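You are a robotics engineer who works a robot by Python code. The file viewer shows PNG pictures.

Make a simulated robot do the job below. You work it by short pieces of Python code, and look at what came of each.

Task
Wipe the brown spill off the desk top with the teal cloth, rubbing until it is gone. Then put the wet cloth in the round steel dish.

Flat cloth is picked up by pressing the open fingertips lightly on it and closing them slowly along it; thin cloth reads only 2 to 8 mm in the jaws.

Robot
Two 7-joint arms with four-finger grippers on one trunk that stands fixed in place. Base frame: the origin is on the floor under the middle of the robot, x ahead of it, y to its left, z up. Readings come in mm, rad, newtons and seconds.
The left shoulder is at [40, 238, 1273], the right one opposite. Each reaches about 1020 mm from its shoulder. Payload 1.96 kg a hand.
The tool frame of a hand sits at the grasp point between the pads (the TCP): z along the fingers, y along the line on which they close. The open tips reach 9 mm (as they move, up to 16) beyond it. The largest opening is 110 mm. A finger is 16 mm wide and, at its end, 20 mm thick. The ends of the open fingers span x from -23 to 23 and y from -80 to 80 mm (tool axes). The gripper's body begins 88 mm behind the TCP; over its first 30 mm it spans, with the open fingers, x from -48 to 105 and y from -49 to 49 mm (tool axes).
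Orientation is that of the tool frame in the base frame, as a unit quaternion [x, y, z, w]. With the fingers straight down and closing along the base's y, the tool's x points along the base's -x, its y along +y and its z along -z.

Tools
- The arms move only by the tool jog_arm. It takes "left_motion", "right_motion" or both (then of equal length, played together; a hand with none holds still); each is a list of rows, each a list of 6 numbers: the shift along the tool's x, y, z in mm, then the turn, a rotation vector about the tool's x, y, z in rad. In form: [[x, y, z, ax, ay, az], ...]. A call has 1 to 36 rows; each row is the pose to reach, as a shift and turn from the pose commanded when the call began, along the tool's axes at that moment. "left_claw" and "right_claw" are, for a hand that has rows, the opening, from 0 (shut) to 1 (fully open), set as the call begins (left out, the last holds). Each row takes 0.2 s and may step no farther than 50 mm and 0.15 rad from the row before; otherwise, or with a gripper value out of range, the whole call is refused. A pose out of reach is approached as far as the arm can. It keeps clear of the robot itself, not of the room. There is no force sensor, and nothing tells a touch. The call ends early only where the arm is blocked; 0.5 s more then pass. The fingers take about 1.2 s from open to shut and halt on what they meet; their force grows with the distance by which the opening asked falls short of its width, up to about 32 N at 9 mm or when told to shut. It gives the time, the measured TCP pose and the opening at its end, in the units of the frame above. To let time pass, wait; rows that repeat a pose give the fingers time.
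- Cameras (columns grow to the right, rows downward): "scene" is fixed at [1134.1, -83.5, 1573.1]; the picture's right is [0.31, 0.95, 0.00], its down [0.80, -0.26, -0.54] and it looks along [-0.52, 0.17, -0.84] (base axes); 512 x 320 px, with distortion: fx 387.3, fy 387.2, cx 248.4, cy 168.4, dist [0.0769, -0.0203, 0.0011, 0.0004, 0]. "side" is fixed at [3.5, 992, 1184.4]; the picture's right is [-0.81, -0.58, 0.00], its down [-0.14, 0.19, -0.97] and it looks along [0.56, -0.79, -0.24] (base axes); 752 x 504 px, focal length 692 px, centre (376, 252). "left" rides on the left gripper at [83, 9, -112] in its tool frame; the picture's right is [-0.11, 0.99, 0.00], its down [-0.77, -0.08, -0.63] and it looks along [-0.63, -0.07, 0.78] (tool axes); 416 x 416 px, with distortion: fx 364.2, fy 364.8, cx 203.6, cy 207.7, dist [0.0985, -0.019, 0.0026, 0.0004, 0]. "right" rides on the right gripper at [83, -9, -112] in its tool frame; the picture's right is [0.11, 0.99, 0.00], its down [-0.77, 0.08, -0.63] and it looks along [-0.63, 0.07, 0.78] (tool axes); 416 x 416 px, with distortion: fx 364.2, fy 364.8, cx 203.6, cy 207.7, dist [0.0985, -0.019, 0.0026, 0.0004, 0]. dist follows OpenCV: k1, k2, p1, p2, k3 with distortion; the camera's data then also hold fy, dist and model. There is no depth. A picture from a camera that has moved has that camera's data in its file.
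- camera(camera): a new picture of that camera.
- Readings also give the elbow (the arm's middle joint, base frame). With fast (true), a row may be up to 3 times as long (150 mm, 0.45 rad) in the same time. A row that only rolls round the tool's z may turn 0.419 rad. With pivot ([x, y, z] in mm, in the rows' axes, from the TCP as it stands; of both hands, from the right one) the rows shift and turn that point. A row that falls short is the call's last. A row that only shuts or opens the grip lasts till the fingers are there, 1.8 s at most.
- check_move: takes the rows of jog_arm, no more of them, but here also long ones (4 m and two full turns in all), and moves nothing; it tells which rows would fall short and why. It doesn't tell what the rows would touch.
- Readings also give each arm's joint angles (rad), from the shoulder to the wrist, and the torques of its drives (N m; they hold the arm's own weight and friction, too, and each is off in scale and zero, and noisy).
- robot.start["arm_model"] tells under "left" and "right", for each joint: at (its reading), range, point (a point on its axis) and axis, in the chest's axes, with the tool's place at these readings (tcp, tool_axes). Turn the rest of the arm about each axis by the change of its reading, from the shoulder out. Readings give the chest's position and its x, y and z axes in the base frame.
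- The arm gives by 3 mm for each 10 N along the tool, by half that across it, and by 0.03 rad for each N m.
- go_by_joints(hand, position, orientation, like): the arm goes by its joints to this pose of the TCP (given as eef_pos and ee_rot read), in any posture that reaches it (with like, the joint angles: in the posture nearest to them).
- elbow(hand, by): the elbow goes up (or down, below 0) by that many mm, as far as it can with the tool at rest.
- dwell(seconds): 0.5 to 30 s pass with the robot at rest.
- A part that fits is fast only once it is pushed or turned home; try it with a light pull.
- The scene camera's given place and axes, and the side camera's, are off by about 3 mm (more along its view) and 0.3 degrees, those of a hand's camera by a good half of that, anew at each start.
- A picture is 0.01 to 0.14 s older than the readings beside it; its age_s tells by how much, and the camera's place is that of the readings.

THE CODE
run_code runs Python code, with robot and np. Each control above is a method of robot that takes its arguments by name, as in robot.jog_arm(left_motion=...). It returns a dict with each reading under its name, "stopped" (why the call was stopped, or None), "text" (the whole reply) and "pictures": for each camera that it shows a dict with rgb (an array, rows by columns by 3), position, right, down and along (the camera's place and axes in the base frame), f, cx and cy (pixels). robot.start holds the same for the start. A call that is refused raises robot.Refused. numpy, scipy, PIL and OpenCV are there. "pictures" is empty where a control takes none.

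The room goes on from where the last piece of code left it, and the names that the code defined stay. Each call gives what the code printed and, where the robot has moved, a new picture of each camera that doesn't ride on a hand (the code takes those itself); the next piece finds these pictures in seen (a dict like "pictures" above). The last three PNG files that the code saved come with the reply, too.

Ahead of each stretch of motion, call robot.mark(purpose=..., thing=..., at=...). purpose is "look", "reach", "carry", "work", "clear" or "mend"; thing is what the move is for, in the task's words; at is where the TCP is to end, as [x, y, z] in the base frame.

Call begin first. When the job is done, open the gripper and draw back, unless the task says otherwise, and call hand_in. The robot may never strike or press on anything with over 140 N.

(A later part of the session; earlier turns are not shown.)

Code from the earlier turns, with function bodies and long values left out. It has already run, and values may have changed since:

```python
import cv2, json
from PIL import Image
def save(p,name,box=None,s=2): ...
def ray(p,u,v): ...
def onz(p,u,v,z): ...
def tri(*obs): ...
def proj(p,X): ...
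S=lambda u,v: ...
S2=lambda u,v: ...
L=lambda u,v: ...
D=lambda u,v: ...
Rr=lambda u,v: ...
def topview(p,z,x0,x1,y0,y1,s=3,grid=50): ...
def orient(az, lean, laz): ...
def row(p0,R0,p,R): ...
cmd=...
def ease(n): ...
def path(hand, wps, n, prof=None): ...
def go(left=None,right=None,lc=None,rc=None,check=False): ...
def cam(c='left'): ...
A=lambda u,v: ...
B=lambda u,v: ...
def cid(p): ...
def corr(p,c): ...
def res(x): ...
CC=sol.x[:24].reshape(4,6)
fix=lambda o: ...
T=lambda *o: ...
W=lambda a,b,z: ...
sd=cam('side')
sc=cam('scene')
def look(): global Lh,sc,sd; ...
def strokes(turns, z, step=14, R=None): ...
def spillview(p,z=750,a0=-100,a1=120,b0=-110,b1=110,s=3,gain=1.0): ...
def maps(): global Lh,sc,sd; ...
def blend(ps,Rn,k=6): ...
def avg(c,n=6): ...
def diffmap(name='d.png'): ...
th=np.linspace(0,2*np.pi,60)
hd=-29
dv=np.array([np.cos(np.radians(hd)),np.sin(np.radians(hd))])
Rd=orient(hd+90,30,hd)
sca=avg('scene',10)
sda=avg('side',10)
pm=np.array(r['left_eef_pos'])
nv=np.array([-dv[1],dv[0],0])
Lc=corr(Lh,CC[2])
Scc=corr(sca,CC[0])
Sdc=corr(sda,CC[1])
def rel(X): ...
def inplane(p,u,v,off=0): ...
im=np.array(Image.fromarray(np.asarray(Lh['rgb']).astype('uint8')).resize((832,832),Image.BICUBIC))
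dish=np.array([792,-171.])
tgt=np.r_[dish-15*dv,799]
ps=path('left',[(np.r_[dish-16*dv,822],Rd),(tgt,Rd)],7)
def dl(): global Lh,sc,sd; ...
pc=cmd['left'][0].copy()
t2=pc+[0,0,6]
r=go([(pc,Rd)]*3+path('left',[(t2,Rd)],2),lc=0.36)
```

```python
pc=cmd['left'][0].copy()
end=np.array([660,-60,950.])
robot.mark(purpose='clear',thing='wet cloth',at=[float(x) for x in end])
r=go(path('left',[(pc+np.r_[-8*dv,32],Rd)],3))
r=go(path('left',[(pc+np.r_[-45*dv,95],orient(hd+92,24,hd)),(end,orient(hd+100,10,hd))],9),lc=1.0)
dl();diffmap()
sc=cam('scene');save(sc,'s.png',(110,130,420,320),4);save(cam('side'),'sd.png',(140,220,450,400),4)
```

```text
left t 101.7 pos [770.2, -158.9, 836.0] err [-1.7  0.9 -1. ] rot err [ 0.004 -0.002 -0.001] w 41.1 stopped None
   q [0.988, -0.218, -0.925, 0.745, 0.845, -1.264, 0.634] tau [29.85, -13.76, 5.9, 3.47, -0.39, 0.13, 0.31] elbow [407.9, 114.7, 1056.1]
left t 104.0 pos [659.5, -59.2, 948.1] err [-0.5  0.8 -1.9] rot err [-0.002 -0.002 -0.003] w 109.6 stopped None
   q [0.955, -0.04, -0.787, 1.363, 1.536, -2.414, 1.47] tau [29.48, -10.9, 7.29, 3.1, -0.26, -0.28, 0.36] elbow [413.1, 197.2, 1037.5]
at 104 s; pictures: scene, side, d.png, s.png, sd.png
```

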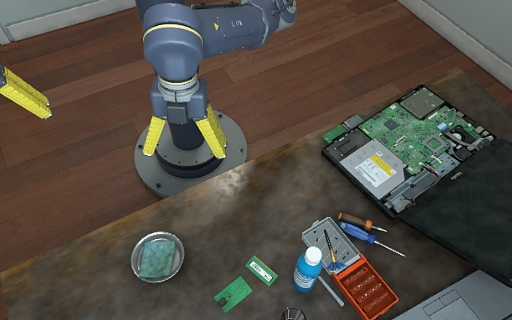

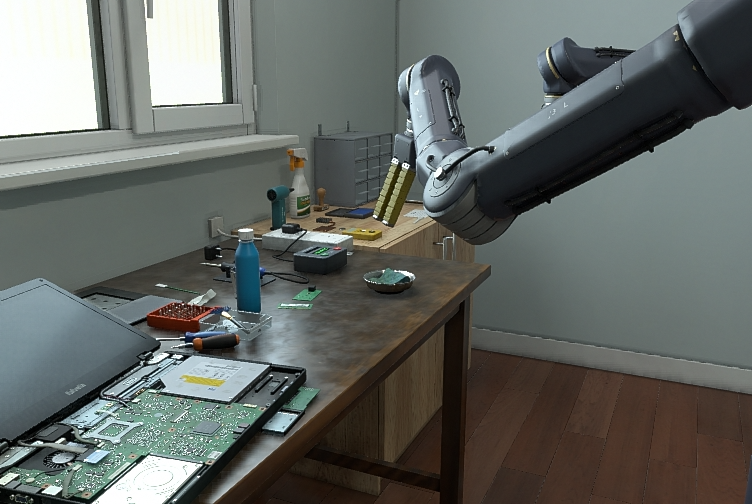

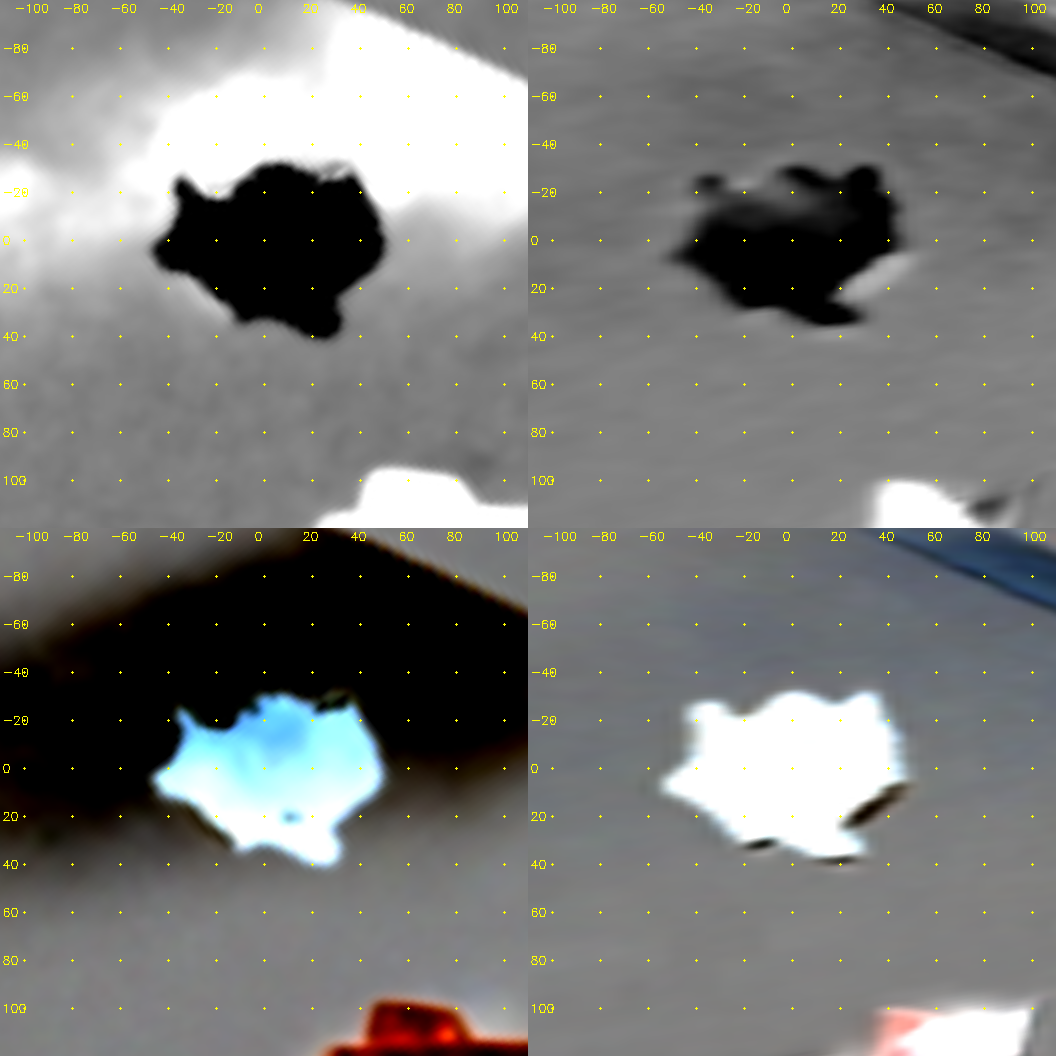

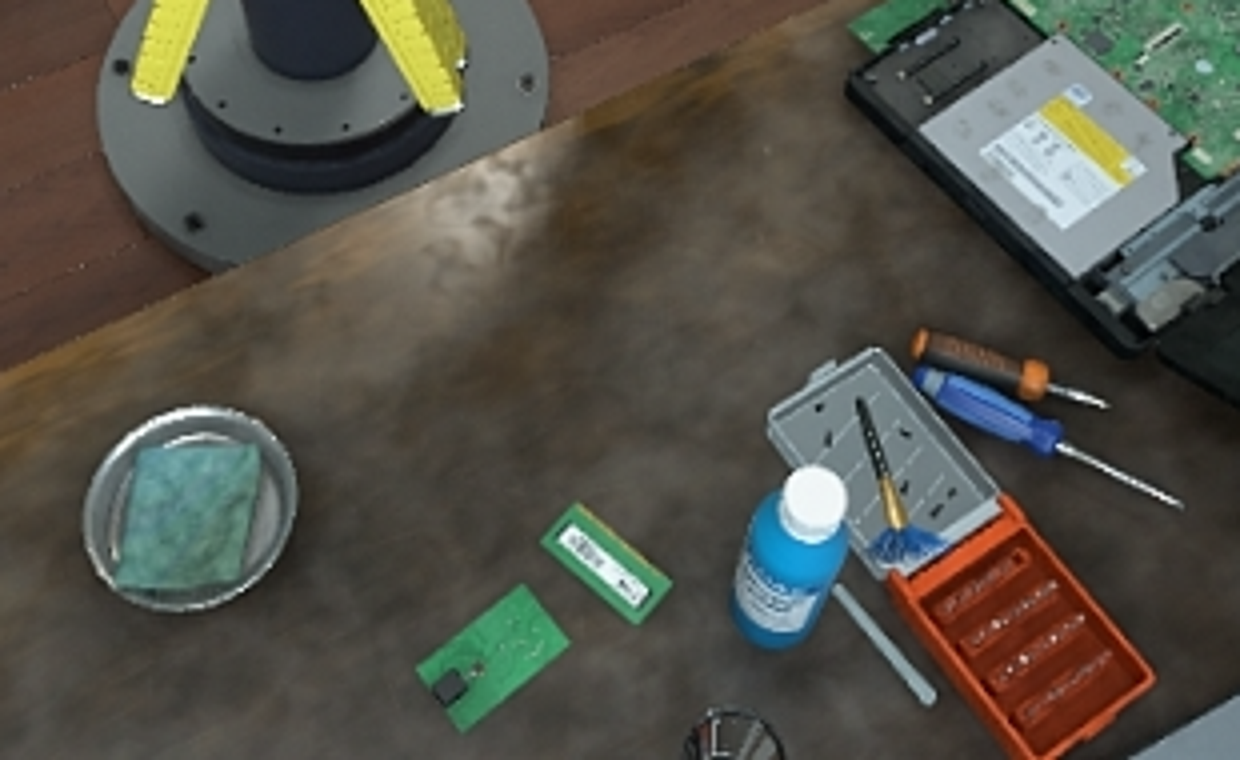

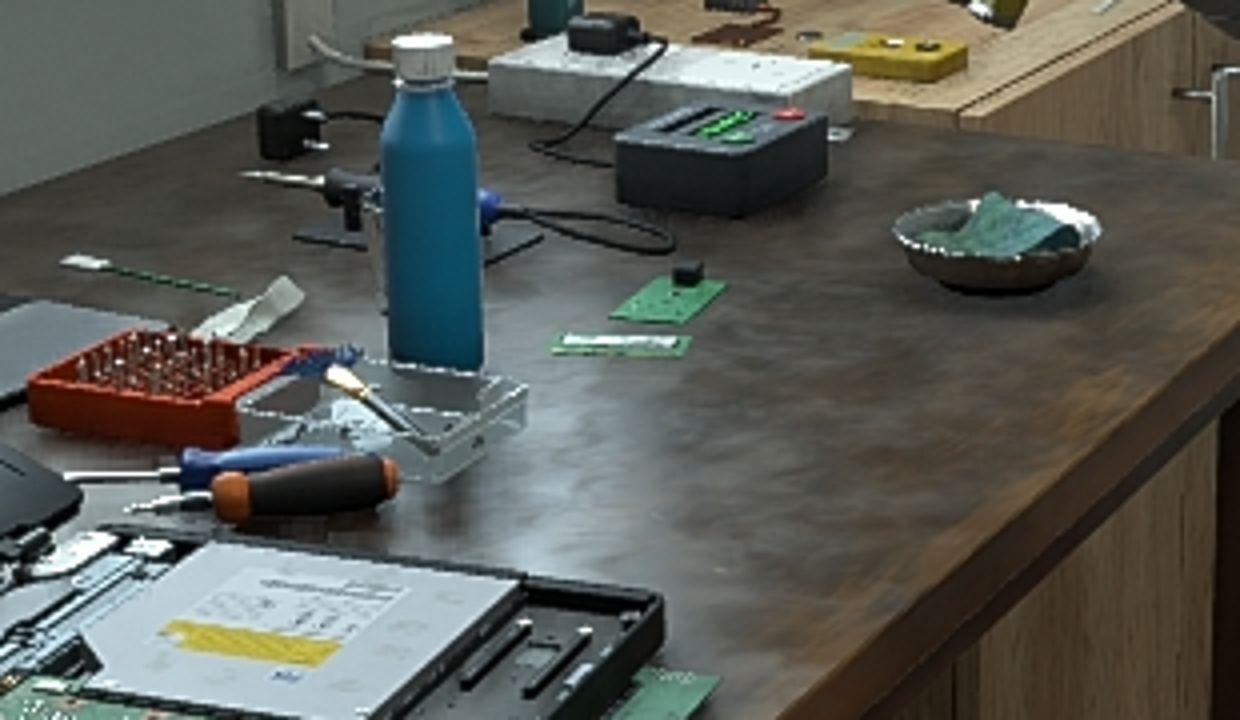

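Request:
hand_in()

```text
Handed in.
```

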